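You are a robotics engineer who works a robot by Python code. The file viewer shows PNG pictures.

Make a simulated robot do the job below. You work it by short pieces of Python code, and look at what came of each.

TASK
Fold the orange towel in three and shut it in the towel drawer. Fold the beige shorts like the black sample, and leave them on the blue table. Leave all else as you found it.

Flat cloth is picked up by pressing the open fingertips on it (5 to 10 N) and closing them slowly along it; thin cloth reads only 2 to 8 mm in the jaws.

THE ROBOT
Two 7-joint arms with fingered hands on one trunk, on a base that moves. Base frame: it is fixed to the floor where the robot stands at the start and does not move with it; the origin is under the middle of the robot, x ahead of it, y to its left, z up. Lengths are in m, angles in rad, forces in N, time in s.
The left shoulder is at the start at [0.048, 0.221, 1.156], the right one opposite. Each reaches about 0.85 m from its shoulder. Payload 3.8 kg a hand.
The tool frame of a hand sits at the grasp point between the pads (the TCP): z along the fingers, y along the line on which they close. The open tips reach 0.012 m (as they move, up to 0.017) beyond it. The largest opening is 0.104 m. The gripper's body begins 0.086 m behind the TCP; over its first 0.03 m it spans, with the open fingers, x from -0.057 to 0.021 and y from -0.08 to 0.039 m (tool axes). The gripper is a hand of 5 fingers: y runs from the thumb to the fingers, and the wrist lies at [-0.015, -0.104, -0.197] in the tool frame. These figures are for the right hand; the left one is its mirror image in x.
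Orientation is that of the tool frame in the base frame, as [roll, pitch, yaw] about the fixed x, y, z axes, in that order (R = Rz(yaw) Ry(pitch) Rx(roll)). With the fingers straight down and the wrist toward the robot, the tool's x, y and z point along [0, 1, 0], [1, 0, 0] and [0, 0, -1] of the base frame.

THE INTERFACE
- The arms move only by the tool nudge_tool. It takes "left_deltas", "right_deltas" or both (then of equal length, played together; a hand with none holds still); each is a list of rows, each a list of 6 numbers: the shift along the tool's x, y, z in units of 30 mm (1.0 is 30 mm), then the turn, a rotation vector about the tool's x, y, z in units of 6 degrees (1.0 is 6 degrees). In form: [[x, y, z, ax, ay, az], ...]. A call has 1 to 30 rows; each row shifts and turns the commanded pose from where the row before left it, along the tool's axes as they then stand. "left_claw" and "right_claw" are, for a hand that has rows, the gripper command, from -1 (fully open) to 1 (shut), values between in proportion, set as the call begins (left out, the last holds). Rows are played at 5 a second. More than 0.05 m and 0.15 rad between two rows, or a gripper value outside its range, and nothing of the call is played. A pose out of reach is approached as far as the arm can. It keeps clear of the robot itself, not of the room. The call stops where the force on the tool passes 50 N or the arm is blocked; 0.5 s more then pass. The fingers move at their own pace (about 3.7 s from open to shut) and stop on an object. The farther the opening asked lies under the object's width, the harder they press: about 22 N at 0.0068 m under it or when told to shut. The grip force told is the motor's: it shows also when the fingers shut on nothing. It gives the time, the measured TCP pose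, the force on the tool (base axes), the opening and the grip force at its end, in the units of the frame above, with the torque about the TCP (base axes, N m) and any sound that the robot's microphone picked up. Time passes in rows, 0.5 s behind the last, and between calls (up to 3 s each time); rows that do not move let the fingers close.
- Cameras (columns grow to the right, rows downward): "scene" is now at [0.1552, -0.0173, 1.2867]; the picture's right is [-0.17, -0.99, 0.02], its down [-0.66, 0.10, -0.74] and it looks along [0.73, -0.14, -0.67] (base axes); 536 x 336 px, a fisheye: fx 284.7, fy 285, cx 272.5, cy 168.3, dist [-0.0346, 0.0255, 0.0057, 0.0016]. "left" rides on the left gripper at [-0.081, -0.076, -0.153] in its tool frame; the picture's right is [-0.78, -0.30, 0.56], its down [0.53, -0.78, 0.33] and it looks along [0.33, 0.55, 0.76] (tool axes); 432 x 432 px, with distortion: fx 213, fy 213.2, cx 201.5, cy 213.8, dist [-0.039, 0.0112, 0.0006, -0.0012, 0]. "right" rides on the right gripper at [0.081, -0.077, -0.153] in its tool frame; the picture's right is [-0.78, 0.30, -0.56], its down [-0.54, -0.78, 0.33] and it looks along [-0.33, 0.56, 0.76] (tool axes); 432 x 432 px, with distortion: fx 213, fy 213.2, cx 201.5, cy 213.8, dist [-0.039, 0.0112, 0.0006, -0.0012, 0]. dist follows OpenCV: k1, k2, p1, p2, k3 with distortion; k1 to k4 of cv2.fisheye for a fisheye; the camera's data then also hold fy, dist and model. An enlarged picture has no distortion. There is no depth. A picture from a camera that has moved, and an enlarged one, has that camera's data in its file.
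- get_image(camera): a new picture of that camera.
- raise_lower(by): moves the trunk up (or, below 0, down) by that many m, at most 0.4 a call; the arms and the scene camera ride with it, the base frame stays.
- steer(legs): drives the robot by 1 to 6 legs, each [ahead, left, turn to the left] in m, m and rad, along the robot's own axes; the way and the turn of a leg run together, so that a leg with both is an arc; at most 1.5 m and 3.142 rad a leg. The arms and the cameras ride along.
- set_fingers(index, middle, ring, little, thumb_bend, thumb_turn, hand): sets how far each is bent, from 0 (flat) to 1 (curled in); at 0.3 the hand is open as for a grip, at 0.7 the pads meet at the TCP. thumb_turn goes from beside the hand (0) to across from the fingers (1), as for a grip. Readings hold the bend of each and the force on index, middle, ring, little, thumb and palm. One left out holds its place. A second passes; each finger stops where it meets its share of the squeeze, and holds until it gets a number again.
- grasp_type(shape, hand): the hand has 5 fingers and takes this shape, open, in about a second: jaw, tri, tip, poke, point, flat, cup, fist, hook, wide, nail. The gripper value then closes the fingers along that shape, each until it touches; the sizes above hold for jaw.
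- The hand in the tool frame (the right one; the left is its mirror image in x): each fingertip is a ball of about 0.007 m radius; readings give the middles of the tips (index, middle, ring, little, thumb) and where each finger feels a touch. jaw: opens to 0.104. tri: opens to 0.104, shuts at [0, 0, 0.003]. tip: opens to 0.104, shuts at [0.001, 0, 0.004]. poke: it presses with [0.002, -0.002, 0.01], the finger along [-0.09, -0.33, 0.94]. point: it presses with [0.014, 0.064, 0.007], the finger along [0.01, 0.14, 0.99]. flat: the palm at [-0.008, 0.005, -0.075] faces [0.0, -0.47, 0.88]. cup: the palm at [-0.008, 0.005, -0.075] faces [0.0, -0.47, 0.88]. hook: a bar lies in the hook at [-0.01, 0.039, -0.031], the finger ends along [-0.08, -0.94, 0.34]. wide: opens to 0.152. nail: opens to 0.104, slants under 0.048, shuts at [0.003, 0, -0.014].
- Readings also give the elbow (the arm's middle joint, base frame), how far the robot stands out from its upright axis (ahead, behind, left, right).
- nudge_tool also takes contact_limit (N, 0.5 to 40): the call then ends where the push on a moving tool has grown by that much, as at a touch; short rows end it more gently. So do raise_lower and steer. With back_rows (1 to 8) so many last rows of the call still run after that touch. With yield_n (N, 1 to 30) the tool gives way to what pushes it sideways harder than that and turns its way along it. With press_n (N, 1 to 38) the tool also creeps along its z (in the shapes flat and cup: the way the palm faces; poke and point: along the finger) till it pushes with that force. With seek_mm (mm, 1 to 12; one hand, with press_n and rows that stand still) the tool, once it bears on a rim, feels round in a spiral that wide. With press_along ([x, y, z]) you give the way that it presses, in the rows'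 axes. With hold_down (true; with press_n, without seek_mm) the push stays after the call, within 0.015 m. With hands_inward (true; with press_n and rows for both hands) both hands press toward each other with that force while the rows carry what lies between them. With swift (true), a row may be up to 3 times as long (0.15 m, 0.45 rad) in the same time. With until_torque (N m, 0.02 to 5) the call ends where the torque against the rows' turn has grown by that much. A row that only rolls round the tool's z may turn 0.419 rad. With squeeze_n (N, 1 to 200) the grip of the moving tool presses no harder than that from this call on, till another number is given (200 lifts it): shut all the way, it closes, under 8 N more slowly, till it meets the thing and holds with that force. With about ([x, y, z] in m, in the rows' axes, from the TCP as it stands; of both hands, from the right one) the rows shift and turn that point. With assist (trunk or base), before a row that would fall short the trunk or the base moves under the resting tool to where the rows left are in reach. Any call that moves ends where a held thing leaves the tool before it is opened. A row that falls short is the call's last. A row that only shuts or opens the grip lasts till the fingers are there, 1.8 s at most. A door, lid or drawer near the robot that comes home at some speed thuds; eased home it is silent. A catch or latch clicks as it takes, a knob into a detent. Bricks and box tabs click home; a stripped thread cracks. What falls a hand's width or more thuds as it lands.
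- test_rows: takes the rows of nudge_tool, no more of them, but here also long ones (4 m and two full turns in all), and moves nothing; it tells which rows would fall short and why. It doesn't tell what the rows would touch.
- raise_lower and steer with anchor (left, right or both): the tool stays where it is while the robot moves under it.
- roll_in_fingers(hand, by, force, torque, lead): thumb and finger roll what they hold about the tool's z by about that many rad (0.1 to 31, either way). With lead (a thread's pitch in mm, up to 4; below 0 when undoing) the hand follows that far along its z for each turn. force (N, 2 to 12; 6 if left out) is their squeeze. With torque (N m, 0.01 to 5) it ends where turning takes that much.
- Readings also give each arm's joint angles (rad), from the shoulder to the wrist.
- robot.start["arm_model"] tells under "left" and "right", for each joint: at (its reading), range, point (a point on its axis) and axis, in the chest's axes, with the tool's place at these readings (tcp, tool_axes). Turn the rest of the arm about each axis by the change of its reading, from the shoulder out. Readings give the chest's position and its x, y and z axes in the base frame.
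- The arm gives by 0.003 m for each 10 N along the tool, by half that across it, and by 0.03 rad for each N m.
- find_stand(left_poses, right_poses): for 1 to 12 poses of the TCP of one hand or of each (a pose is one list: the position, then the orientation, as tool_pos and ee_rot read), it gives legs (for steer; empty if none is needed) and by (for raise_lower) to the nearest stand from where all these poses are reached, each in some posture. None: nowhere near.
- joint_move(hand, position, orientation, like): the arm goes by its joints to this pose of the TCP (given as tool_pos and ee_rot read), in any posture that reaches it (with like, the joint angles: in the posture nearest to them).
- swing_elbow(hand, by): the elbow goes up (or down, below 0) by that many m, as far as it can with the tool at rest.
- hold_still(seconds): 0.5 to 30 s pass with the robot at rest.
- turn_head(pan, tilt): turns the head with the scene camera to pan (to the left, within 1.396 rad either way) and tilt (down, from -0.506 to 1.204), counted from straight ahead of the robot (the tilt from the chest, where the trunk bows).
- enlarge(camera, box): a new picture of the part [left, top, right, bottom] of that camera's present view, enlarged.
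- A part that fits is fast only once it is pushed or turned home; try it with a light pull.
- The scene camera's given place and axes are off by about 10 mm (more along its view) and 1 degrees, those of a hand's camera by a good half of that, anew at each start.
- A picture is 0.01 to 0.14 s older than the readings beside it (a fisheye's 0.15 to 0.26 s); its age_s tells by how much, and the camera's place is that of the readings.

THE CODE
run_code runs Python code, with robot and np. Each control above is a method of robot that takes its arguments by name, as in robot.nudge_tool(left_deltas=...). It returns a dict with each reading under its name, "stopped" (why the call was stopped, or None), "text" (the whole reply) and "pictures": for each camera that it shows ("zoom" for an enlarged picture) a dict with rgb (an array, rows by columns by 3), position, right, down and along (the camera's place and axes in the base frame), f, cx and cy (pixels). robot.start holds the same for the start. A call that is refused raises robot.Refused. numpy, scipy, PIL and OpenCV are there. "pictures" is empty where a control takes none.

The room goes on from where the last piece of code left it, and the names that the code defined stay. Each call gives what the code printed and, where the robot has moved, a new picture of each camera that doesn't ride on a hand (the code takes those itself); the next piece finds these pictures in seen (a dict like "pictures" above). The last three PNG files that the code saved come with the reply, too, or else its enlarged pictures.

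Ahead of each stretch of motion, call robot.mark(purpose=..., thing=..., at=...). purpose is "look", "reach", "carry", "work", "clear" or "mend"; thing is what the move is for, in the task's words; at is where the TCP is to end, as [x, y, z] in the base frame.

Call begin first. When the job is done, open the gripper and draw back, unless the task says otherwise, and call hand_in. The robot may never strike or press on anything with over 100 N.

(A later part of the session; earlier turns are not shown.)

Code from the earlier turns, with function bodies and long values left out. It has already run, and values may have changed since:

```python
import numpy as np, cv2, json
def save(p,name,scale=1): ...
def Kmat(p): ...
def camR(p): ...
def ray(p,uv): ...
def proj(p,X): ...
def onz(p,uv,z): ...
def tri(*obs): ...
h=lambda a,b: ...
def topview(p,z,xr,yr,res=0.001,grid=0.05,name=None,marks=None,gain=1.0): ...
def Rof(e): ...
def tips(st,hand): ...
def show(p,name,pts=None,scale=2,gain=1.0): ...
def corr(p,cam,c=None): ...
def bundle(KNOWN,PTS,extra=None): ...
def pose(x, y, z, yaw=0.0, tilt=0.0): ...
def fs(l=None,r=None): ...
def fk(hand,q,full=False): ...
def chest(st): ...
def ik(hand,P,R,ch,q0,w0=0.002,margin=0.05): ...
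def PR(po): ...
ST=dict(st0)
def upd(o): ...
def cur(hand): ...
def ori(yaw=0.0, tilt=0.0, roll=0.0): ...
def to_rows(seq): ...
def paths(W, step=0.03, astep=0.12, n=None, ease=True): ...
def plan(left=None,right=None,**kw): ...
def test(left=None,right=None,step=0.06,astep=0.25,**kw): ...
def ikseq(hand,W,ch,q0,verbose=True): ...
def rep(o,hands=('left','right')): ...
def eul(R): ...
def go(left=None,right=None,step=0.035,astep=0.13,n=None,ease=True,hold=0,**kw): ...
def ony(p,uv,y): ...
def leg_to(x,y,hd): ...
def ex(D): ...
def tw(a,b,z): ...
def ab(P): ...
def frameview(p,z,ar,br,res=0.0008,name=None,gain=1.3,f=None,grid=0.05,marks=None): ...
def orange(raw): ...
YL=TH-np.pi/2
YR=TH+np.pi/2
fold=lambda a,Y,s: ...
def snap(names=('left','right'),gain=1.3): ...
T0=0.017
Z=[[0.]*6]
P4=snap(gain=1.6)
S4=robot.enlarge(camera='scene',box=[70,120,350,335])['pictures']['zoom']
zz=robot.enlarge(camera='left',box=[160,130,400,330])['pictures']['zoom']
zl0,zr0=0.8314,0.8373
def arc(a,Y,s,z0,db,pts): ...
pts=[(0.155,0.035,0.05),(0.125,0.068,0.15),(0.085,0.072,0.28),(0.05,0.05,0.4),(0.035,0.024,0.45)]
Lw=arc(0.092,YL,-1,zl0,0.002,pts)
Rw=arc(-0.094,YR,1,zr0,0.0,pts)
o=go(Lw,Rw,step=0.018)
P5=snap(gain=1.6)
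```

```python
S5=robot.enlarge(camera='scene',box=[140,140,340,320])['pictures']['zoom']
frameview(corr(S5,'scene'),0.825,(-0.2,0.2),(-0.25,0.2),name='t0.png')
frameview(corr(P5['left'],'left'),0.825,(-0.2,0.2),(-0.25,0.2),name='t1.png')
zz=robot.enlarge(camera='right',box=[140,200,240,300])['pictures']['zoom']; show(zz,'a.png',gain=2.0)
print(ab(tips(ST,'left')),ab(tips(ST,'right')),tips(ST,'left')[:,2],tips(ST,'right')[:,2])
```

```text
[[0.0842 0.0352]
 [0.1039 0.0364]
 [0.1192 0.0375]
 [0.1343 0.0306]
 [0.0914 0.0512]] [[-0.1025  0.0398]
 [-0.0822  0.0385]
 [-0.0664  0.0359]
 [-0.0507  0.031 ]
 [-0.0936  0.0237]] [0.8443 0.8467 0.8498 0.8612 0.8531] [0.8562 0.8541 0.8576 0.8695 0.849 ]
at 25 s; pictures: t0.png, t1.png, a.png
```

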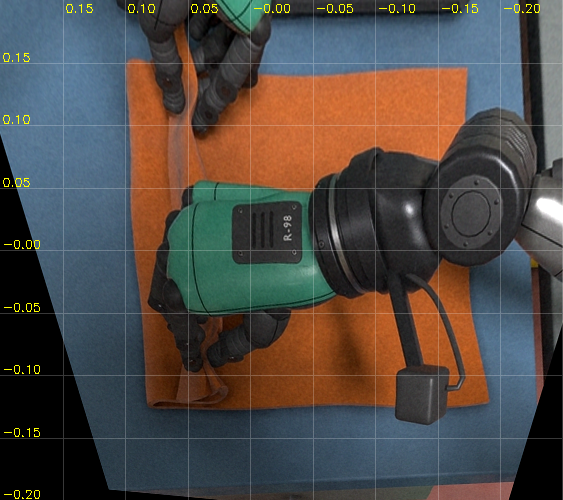

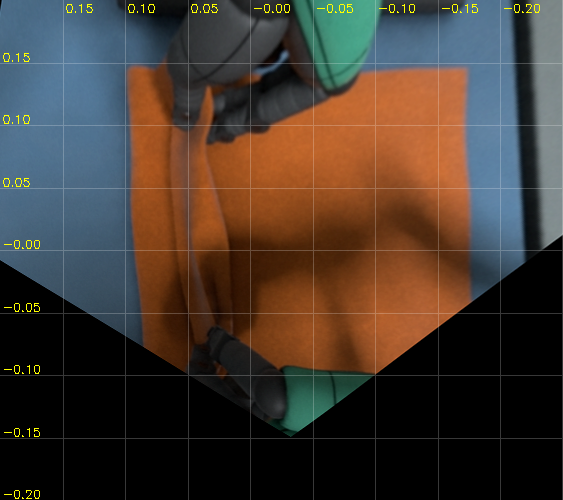

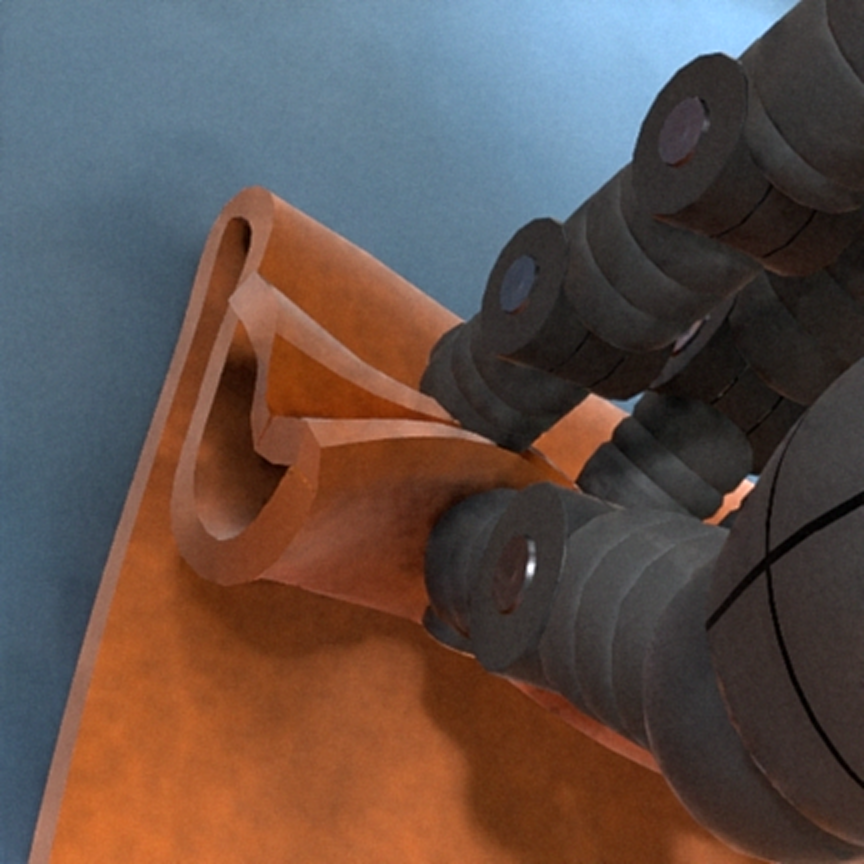

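```python
Lw=[(tw(0.092,0.016,0.849),ori(YL,T0+0.12))]; Rw=[(tw(-0.094,0.005,0.855),ori(YR,T0-0.12))]
rows=plan(Lw,Rw,n=8)
for k in rows: rows[k]=Z*2+rows[k]
robot.mark(purpose='clear',thing='orange towel',at=[float(x) for x in Lw[-1][0]])
o=rep(robot.nudge_tool(**rows,left_claw=-0.05,right_claw=-0.05))
P6=snap(gain=1.6)
zz=robot.enlarge(camera='right',box=[120,190,260,330])['pictures']['zoom']; show(zz,'a.png',gain=2.0)
print(ab(tips(ST,'left')),ab(tips(ST,'right')),tips(ST,'left')[:,2],tips(ST,'right')[:,2])
```

```text
t 28.7 stopped: None
  left pos [1.003, -0.3394, 0.8492] rot [3.007, 0.004, -0.142] F [0.0, -0.2, 0.5] w 0.0546 grip 0.1 ff [0.1, 0.0, 0.0, 0.0, 0.0, 0.0]
  right pos [0.8161, -0.3239, 0.8555] rot [-3.04, -0.007, 2.996] F [0.0, 0.0, 0.0] w 0.0544 grip 0.0 ff [0.0, 0.0, 0.1, 0.0, 0.0, 0.0]
   > left joints allow a turn about the tool's z of [0.873, -3.84]
   > right joints allow a turn about the tool's z of [1.571, -2.967]
[[ 0.0871 -0.017 ]
 [ 0.1037 -0.0179]
 [ 0.1202 -0.0178]
 [ 0.1359 -0.0195]
 [ 0.0929  0.0505]] [[-0.1014  0.0388]
 [-0.0829  0.0399]
 [-0.0665  0.0398]
 [-0.0519  0.0429]
 [-0.0947 -0.0298]] [0.8495 0.8503 0.8539 0.8664 0.8416] [0.8486 0.8475 0.8519 0.8636 0.8554]
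at 29 s; pictures: scene, left.png, right.png, a.png
```

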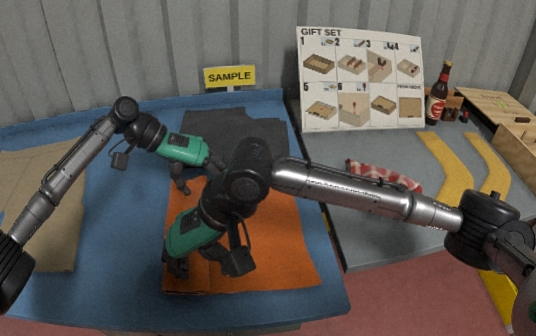

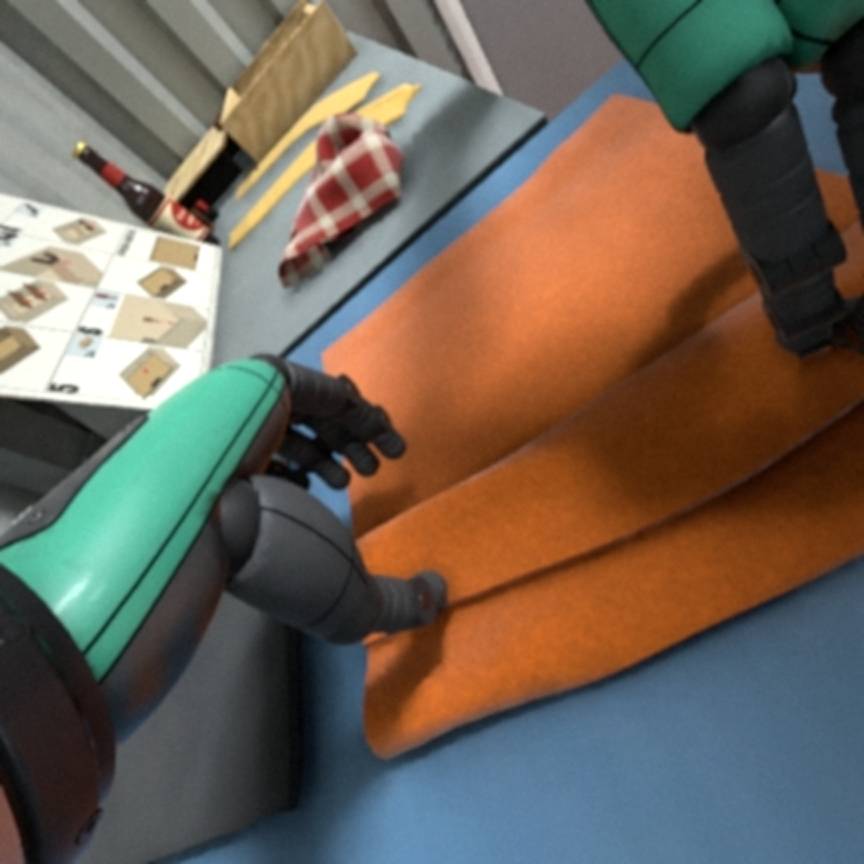

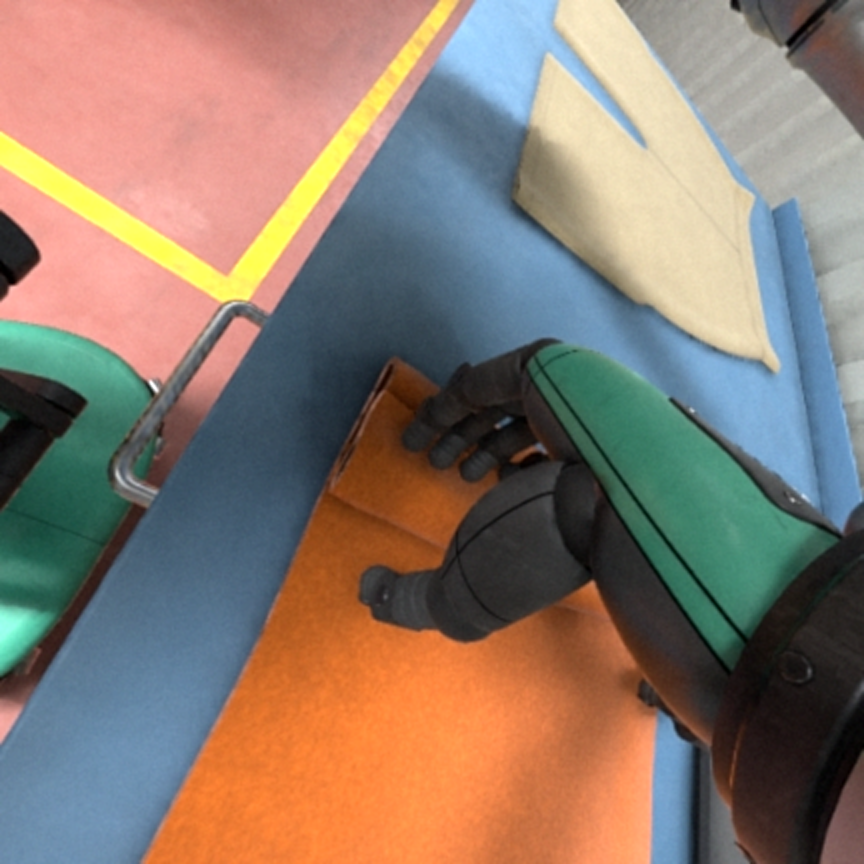

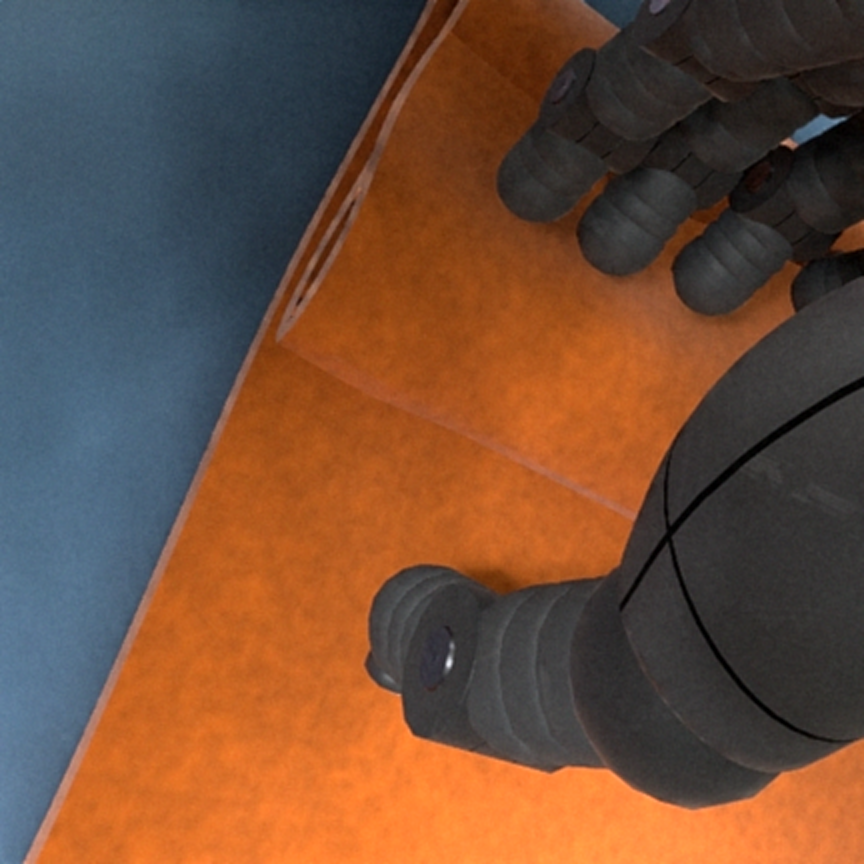

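```python
frameview(corr(P6['left'],'left'),0.828,(-0.16,0.18),(-0.1,0.13),res=0.0005,name='t1.png',gain=1.8,grid=0.02,marks=list(tips(ST,'left'))+list(tips(ST,'right')))
frameview(corr(P6['right'],'right'),0.831,(-0.16,0.18),(-0.1,0.13),res=0.0005,name='t0.png',gain=1.8,grid=0.02,marks=list(tips(ST,'left'))+list(tips(ST,'right')));
```

```text
at 29 s; pictures: t1.png, t0.png
```

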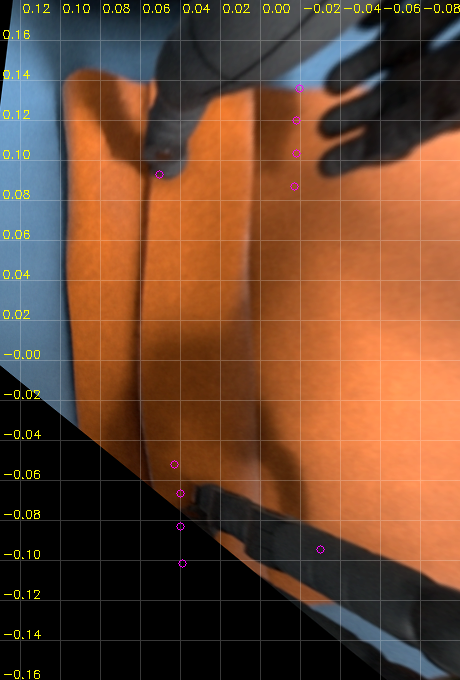

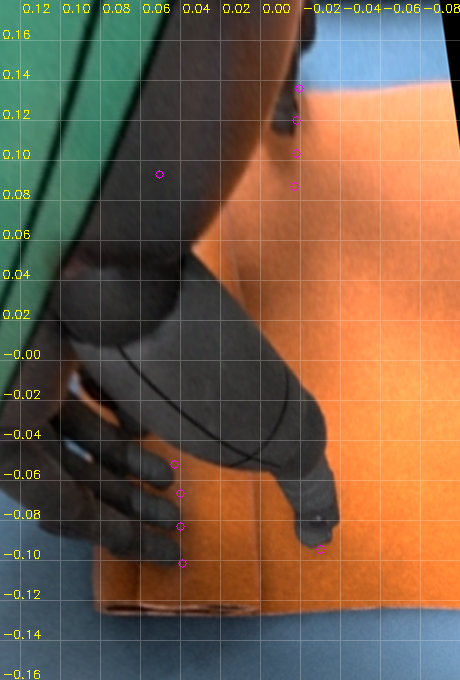

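```python
Lw=[(tw(0.09,0.014,0.846),ori(YL,T0+0.12))]; Rw=[(tw(-0.094,0.010,0.851),ori(YR,T0-0.12))]
robot.mark(purpose='work',thing='orange towel',at=[float(x) for x in tw(0.09,-0.085,0.842)])
o=go(Lw,Rw,n=1,hold=5,press_n=1.5)
print(ab(tips(ST,'left')),ab(tips(ST,'right')),tips(ST,'left')[:,2],tips(ST,'right')[:,2])
```

```text
t 30.4 stopped: None
  left pos [0.9997, -0.3405, 0.8437] rot [3.007, -0.005, -0.142] F [0.3, -0.3, 1.0] w 0.0548 grip 0.1 ff [0.0, 0.0, 0.0, 0.1, 0.0, 0.0]
  right pos [0.8173, -0.3196, 0.8487] rot [-3.04, 0.002, 3.004] F [0.2, -0.6, 0.8] w 0.0544 grip 0.0 ff [0.1, 0.0, 0.1, 0.1, 0.1, 0.1]
   > left_mean force [0.21, -0.18, 0.76]
   > right_mean force [0.09, -0.52, 0.82]
   > left joints allow a turn about the tool's z of [0.873, -2.793]
   > right joints allow a turn about the tool's z of [1.571, -2.967]
[[ 0.084  -0.0185]
 [ 0.1006 -0.0194]
 [ 0.1171 -0.0193]
 [ 0.1326 -0.0211]
 [ 0.0898  0.0489]] [[-0.0999  0.0428]
 [-0.0834  0.0429]
 [-0.0662  0.0444]
 [-0.0517  0.0476]
 [-0.0939 -0.0254]] [0.844  0.8449 0.8487 0.8613 0.8361] [0.843  0.8418 0.8453 0.8572 0.8486]
at 30 s; pictures: scene
```

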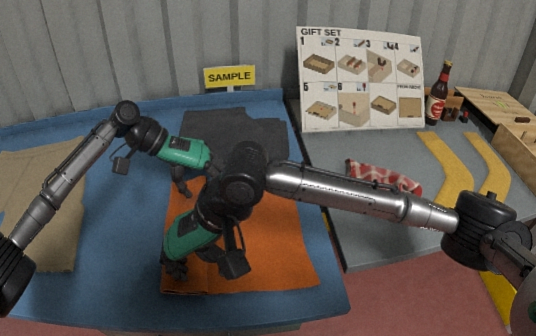

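```python
def rel(hand,da=0,db=0,dz=0,R=None,f=None):
    f=f or tw
    p,Rc=cur(hand); return (p+f(da,db,dz)-f(0,0,0),Rc if R is None else R)
o=go([rel('left',db=-0.045)],[rel('right',db=-0.045)],step=0.012,ease=False)
P7=snap(gain=1.6)
frameview(corr(P7['left'],'left'),0.828,(-0.16,0.18),(-0.2,0.13),res=0.0005,name='t1.png',gain=1.8,grid=0.02,marks=list(tips(ST,'left'))+list(tips(ST,'right')));
```

```text
t 31.7 stopped: None
  left pos [0.9934, -0.3857, 0.8436] rot [3.008, -0.003, -0.141] F [-0.1, 0.2, 1.0] w 0.055 grip 0.1 ff [0.0, 0.0, 0.0, 0.1, 0.0, 0.1]
  right pos [0.8106, -0.3643, 0.8488] rot [-3.042, 0.002, 3.004] F [0.1, 0.6, 0.5] w 0.055 grip 0.0 ff [0.0, 0.0, 0.0, 0.1, 0.1, 0.0]
   > left joints allow a turn about the tool's z of [0.698, -2.793]
   > right joints allow a turn about the tool's z of [1.571, -2.967]
at 32 s; pictures: scene, left.png, right.png, t1.png
```

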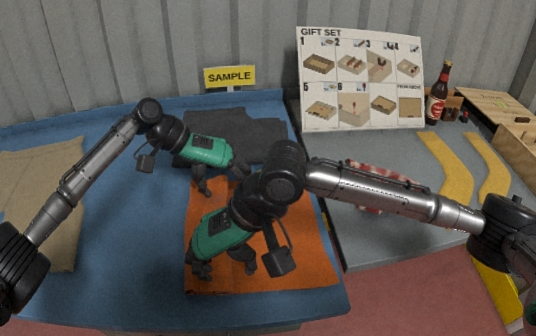

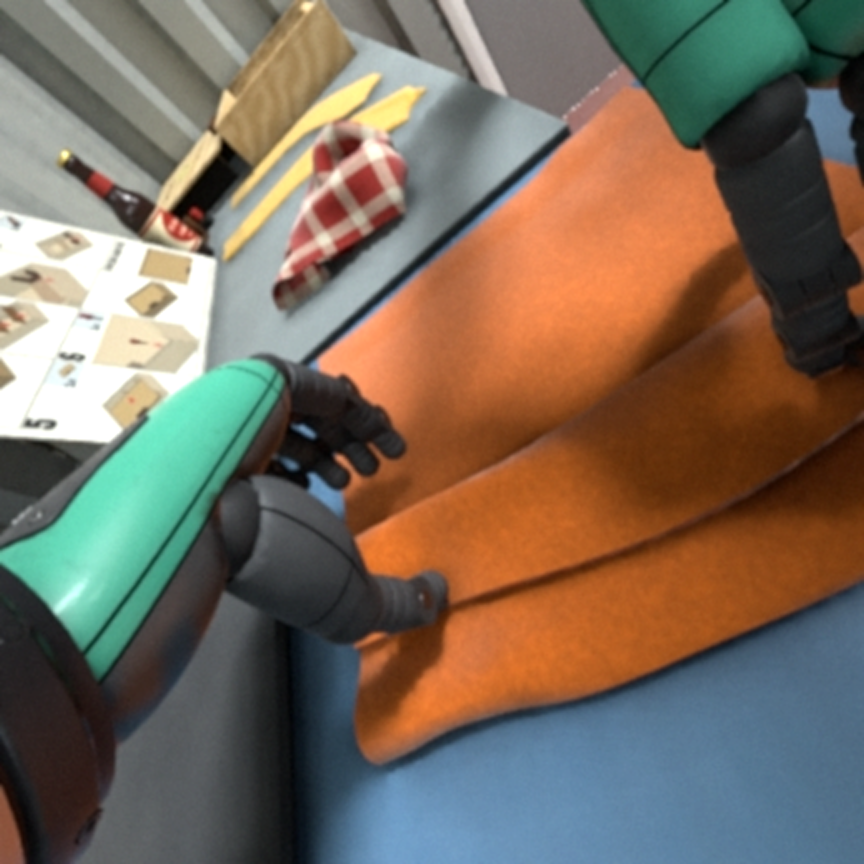

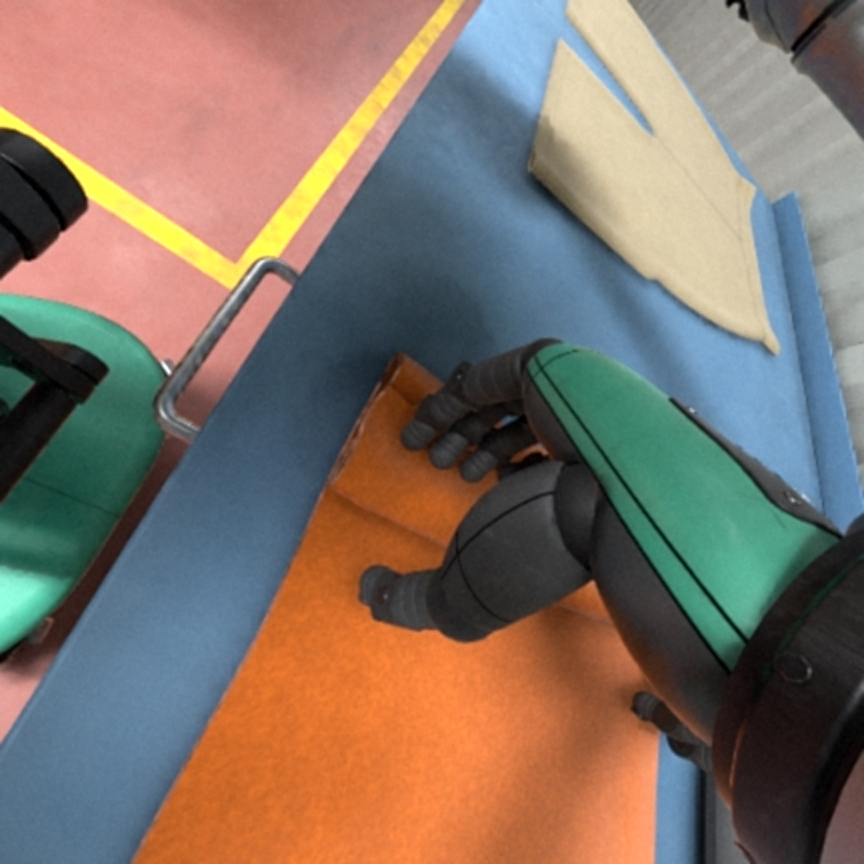

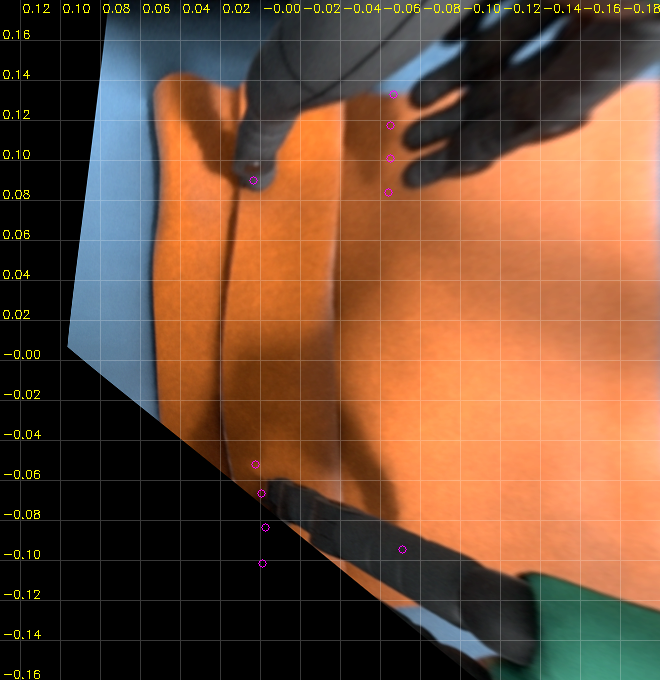

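```python
robot.mark(purpose='mend',thing='orange towel',at=[float(x) for x in tw(0.09,0.062,0.842)])
o=go([rel('left',db=0.045)],[rel('right',db=0.045)],step=0.015,ease=False)
P8=snap(gain=1.6)
frameview(corr(P8['left'],'left'),0.828,(-0.16,0.18),(-0.2,0.13),res=0.0005,name='t1.png',gain=1.8,grid=0.02,marks=list(tips(ST,'left'))+list(tips(ST,'right')))
frameview(corr(P8['right'],'right'),0.831,(-0.16,0.18),(-0.2,0.13),res=0.0005,name='t0.png',gain=1.8,grid=0.02,marks=list(tips(ST,'left'))+list(tips(ST,'right')));
```

```text
t 33.0 stopped: None
  left pos [0.9998, -0.3416, 0.8438] rot [3.007, -0.005, -0.142] F [0.0, -0.4, 1.1] w 0.0546 grip 0.0 ff [0.1, 0.0, 0.1, 0.0, 0.1, 0.1]
  right pos [0.8177, -0.3196, 0.8486] rot [-3.04, 0.002, 3.004] F [-0.3, -0.8, 1.4] w 0.0542 grip 0.1 ff [0.0, 0.0, 0.1, 0.1, 0.0, 0.1]
   > left joints allow a turn about the tool's z of [0.873, -2.793]
   > right joints allow a turn about the tool's z of [1.571, -2.967]
at 33 s; pictures: scene, right.png, t1.png, t0.png
```

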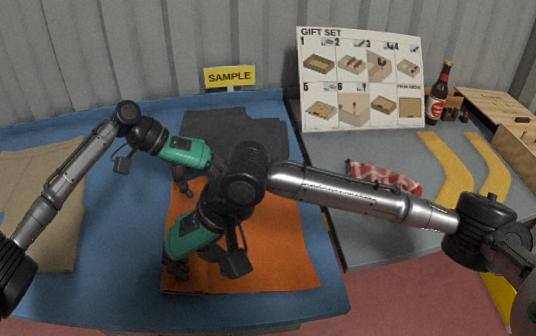

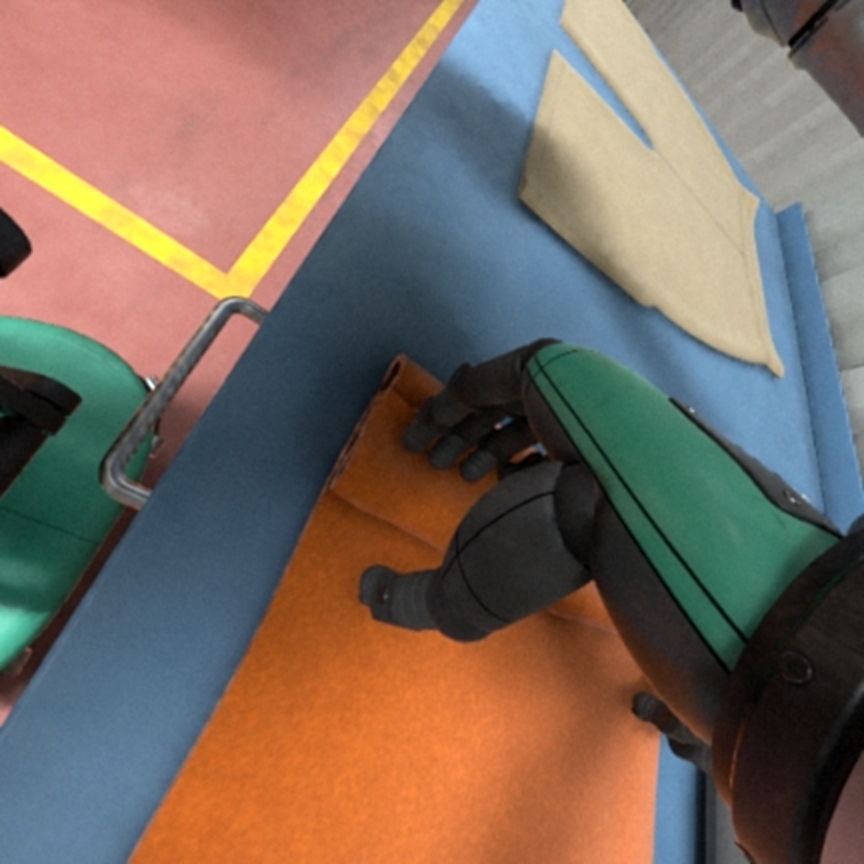

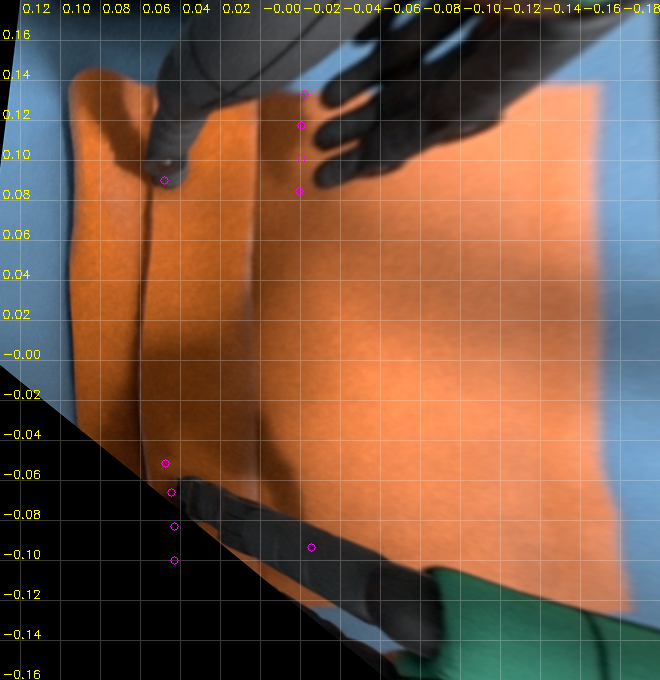

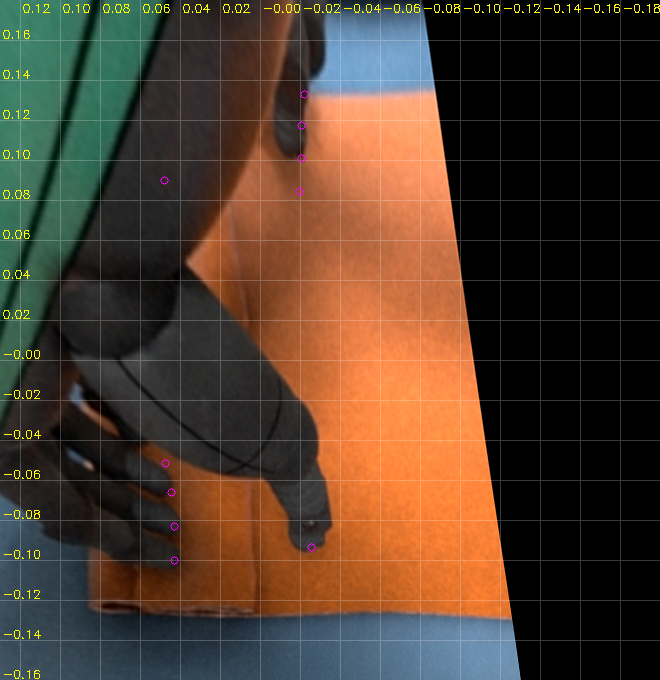

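```python
Lw=[rel('left',dz=0.008,db=0.003),(tw(0.09,0.058,0.849),ori(YL,0.15)),(tw(0.09,0.059,0.843),ori(YL,0.15))]
Rw=[rel('right',dz=0.008,db=0.003),(tw(-0.094,0.058,0.855),ori(YR,-0.083)),(tw(-0.094,0.059,0.849),ori(YR,-0.083))]
o=go(Lw,Rw,n=8,left_claw=0.69,right_claw=0.69)
o=rep(robot.nudge_tool(left_deltas=Z*5,right_deltas=Z*5,press_n=4))
print(ab(tips(ST,'left')),ab(tips(ST,'right')),tips(ST,'left')[:,2],tips(ST,'right')[:,2],o['left_wrist_torque'],o['right_wrist_torque'])
P9=snap(gain=1.6)
zz=robot.enlarge(camera='right',box=[140,200,240,300])['pictures']['zoom']; show(zz,'a.png',gain=2.0)
```

```text
t 35.0 stopped: None
  left pos [1.0069, -0.2969, 0.8421] rot [2.99, -0.003, -0.15] F [-0.1, -0.2, 0.3] w 0.0153 grip 0.1 ff [0.0, 0.1, 0.0, 0.0, 0.0, 0.0]
  right pos [0.8242, -0.2709, 0.8488] rot [-3.056, 0.0, 2.997] F [0.0, -0.3, 0.0] w 0.0162 grip 0.0 ff [0.0, 0.0, 0.0, 0.0, 0.0, 0.1]
   > left joints allow a turn about the tool's z of [0.873, -4.189]
   > right joints allow a turn about the tool's z of [1.571, -2.793]
t 36.3 stopped: None
  left pos [1.0065, -0.2973, 0.838] rot [2.99, -0.005, -0.149] F [-0.1, 0.0, 2.5] w 0.016 grip 0.1 ff [0.0, 0.0, 0.0, 0.0, 0.0, 0.0]
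  right pos [0.8238, -0.2713, 0.8426] rot [-3.058, 0.002, 2.995] F [0.5, -0.4, 2.2] w 0.0164 grip 0.1 ff [0.0, 0.0, 0.1, 0.0, 0.0, 0.0]
   > left_mean force [-0.14, 0.0, 1.4]
   > right_mean force [0.18, -0.28, 0.78]
   > left joints allow a turn about the tool's z of [0.873, -2.793]
   > right joints allow a turn about the tool's z of [1.571, -2.793]
[[0.0834 0.0434]
 [0.1015 0.0427]
 [0.1179 0.044 ]
 [0.1331 0.044 ]
 [0.0901 0.0728]] [[-0.1004  0.0733]
 [-0.0836  0.0732]
 [-0.0663  0.0743]
 [-0.0512  0.0765]
 [-0.0952  0.0422]] [0.8364 0.8359 0.8407 0.8521 0.8327] [0.8372 0.838  0.8416 0.8536 0.8405] [0.04, 0.02, -0.02] [0.02, 0.0, 0.02]
at 36 s; pictures: scene, left.png, right.png, a.png
```

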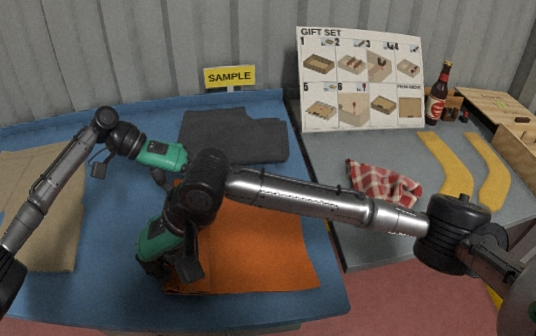

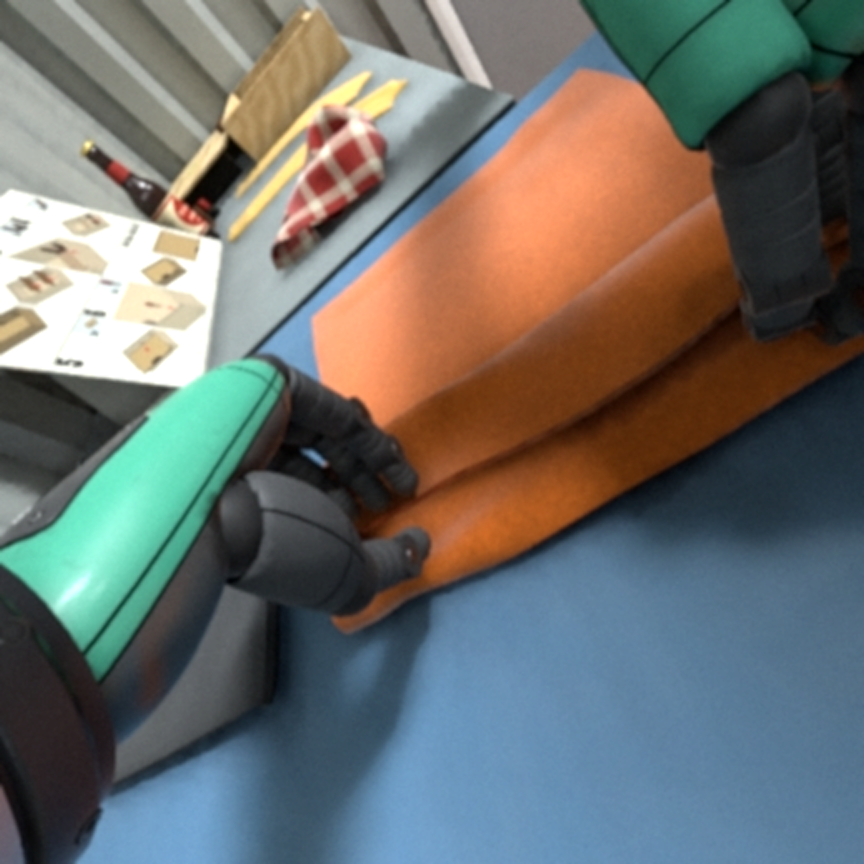

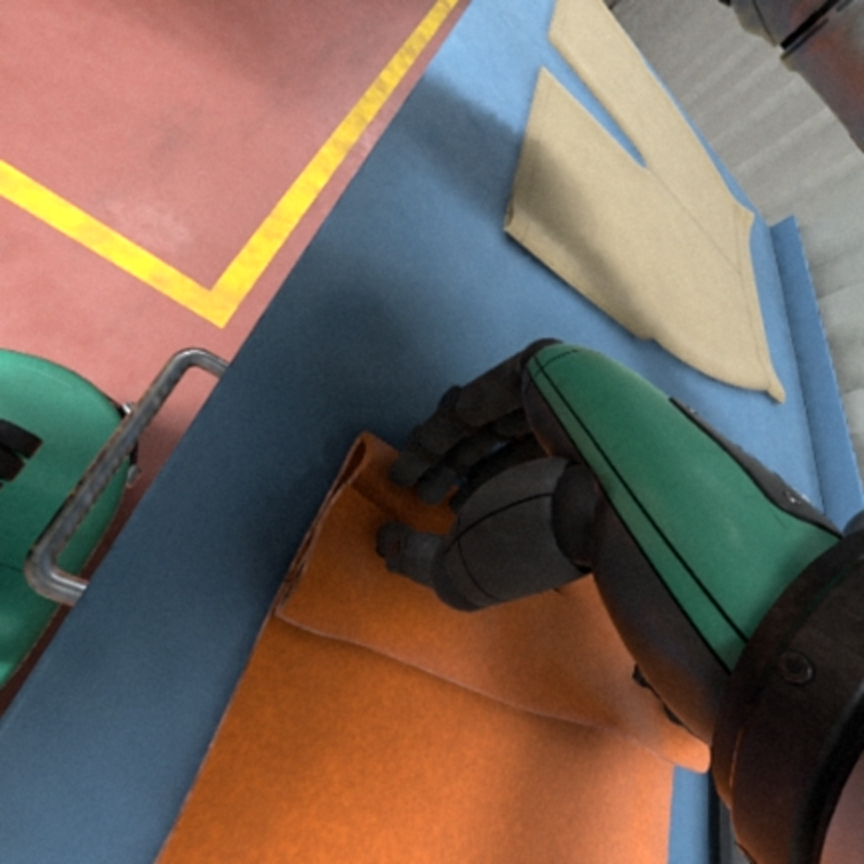

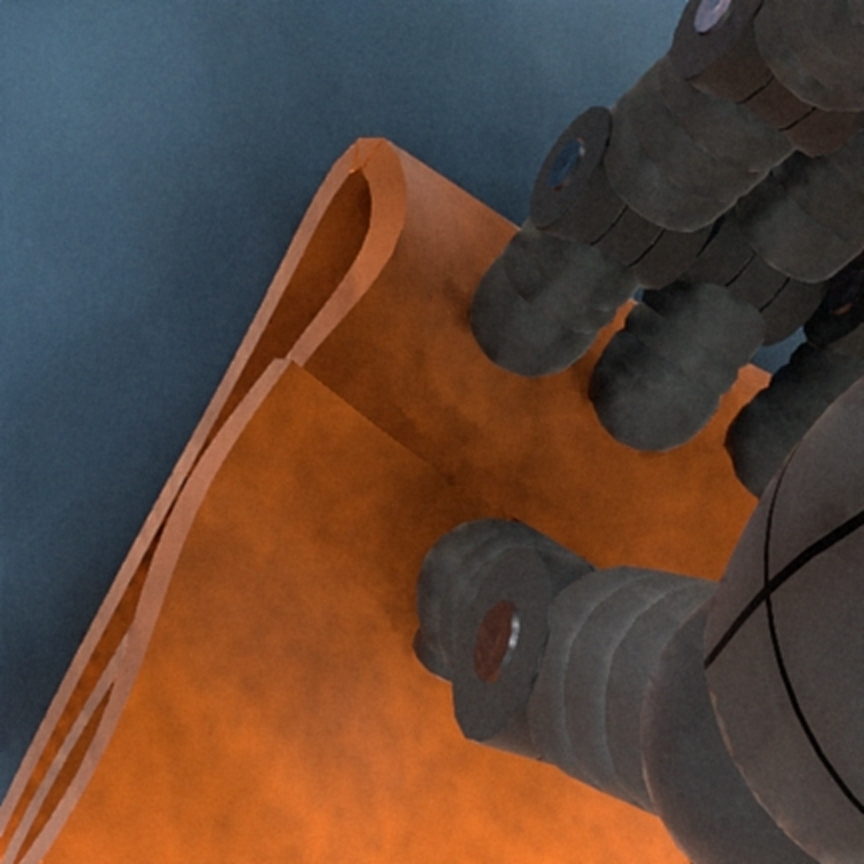

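```python
def spread_rows(hand,Y,sgn_fixed,w0,w1,delta,dirb,f=None,lag=0,share=0.5):
    # sgn_fixed: +1 if the holding digit is the fingers, -1 if it is the thumb. delta: how much lower the holding digit is
    f=f or tw
    p0,R0_=cur(hand); seq=[(p0,R0_)]; n=int(np.ceil(abs(w1-w0)/0.0056)); eb=f(0,1,0)-f(0,0,0)
    for i in range(1,n+1+lag):
        w=w0+(w1-w0)*max(0,min(1,(i-lag)/n)); sep=w+0.015; off=np.interp(w,[0,0.055,0.104],[0.001,0.001,0.0022])
        t=(-sgn_fixed*delta+off)/sep
        seq.append((p0+eb*dirb*(w-w0)*share,ori(Y,t)))
    return to_rows(seq)
lr=spread_rows('left',YL,-1,0.016,0.058,0.0012,-1); rr=spread_rows('right',YR,1,0.016,0.058,0.0012,-1)
cl=1-2*0.058/0.104
o=rep(robot.nudge_tool(left_deltas=lr,right_deltas=rr,left_claw=cl,right_claw=cl,press_n=4))
print(ab(tips(ST,'left')),ab(tips(ST,'right')),tips(ST,'left')[:,2],tips(ST,'right')[:,2],o['left_wrist_torque'],o['right_wrist_torque'])
P10=snap(gain=1.6)
frameview(corr(P10['left'],'left'),0.828,(-0.16,0.18),(-0.2,0.13),res=0.0005,name='t1.png',gain=1.8,grid=0.02,marks=list(tips(ST,'left'))+list(tips(ST,'right')));
```

```text
t 38.4 stopped: None
  left pos [1.0031, -0.3182, 0.8357] rot [3.105, 0.002, -0.138] F [0.1, 0.9, 3.5] w 0.0559 grip 0.0 ff [0.0, 0.0, 0.0, 0.1, 0.0, 0.0]
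  right pos [0.8203, -0.2923, 0.8409] rot [-3.136, -0.002, 2.999] F [-0.5, -0.4, 5.2] w 0.0573 grip 0.1 ff [0.0, 0.0, 0.0, 0.0, 0.0, 0.0]
   > left joints allow a turn about the tool's z of [0.873, -3.84]
   > right joints allow a turn about the tool's z of [1.745, -2.967]
[[ 0.0836  0.0043]
 [ 0.101   0.0021]
 [ 0.1176  0.0016]
 [ 0.1321 -0.0009]
 [ 0.0895  0.0738]] [[-0.1016  0.0728]
 [-0.0836  0.0731]
 [-0.0662  0.0732]
 [-0.0523  0.0764]
 [-0.0951  0.001 ]] [0.8329 0.8331 0.837  0.8489 0.8312] [0.8365 0.8368 0.8405 0.8531 0.8385] [-0.13, 0.02, -0.01] [-0.22, 0.03, -0.01]
at 38 s; pictures: scene, left.png, right.png, t1.png
```

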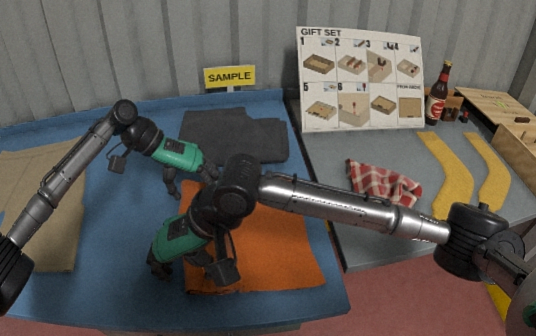

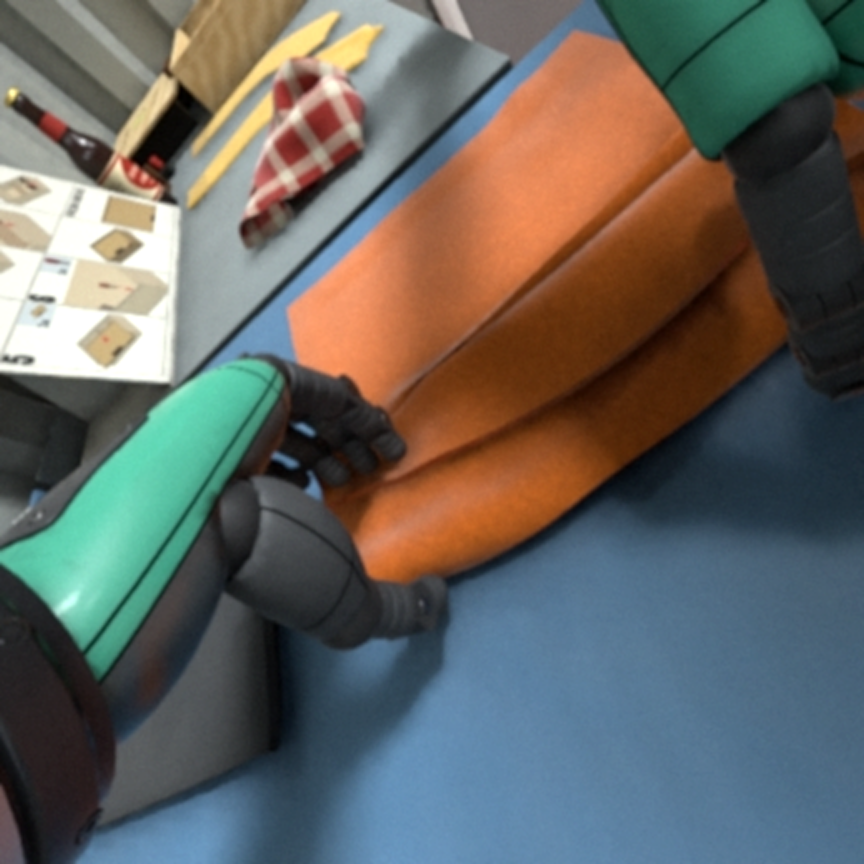

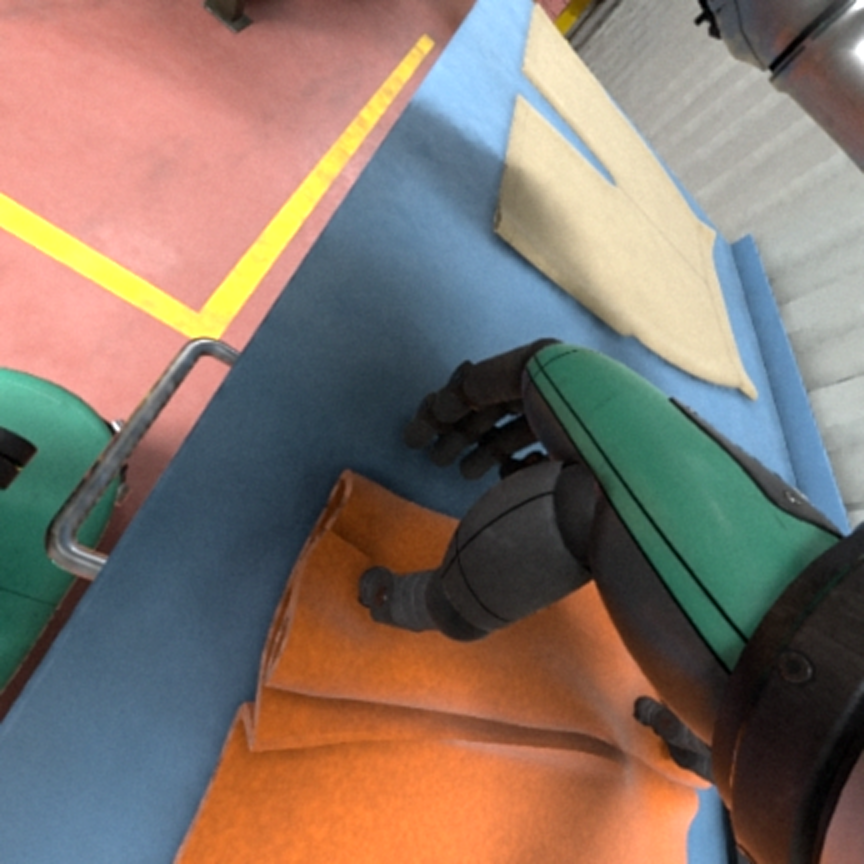

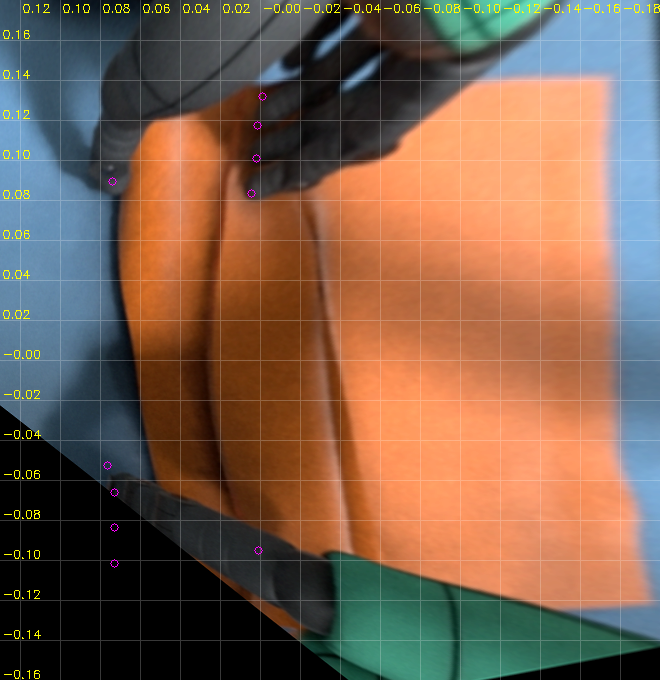

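```python
robot.mark(purpose='mend',thing='orange towel',at=[float(x) for x in rel('left',db=0.055)[0]])
o=go([rel('left',db=0.048)],[rel('right',db=0.06)],step=0.015,ease=False)
P11=snap(gain=1.6)
frameview(corr(P11['left'],'left'),0.823,(-0.16,0.18),(-0.2,0.15),res=0.0005,name='t1.png',gain=1.8,grid=0.02,marks=list(tips(ST,'left'))+list(tips(ST,'right')));
```

```text
t 39.7 stopped: None
  left pos [1.01, -0.2713, 0.8356] rot [3.103, 0.002, -0.138] F [0.0, -1.2, 3.3] w 0.0573 grip 0.0 ff [0.0, 0.1, 0.0, 0.0, 0.0, 0.0]
  right pos [0.8291, -0.2332, 0.8411] rot [-3.135, -0.002, 2.999] F [-0.4, -1.4, 4.0] w 0.0584 grip 0.0 ff [0.0, 0.0, 0.0, 0.0, 0.1, 0.1]
   > left joints allow a turn about the tool's z of [0.873, -2.793]
   > right joints allow a turn about the tool's z of [1.745, -1.92]
at 40 s; pictures: scene, left.png, right.png, t1.png
```

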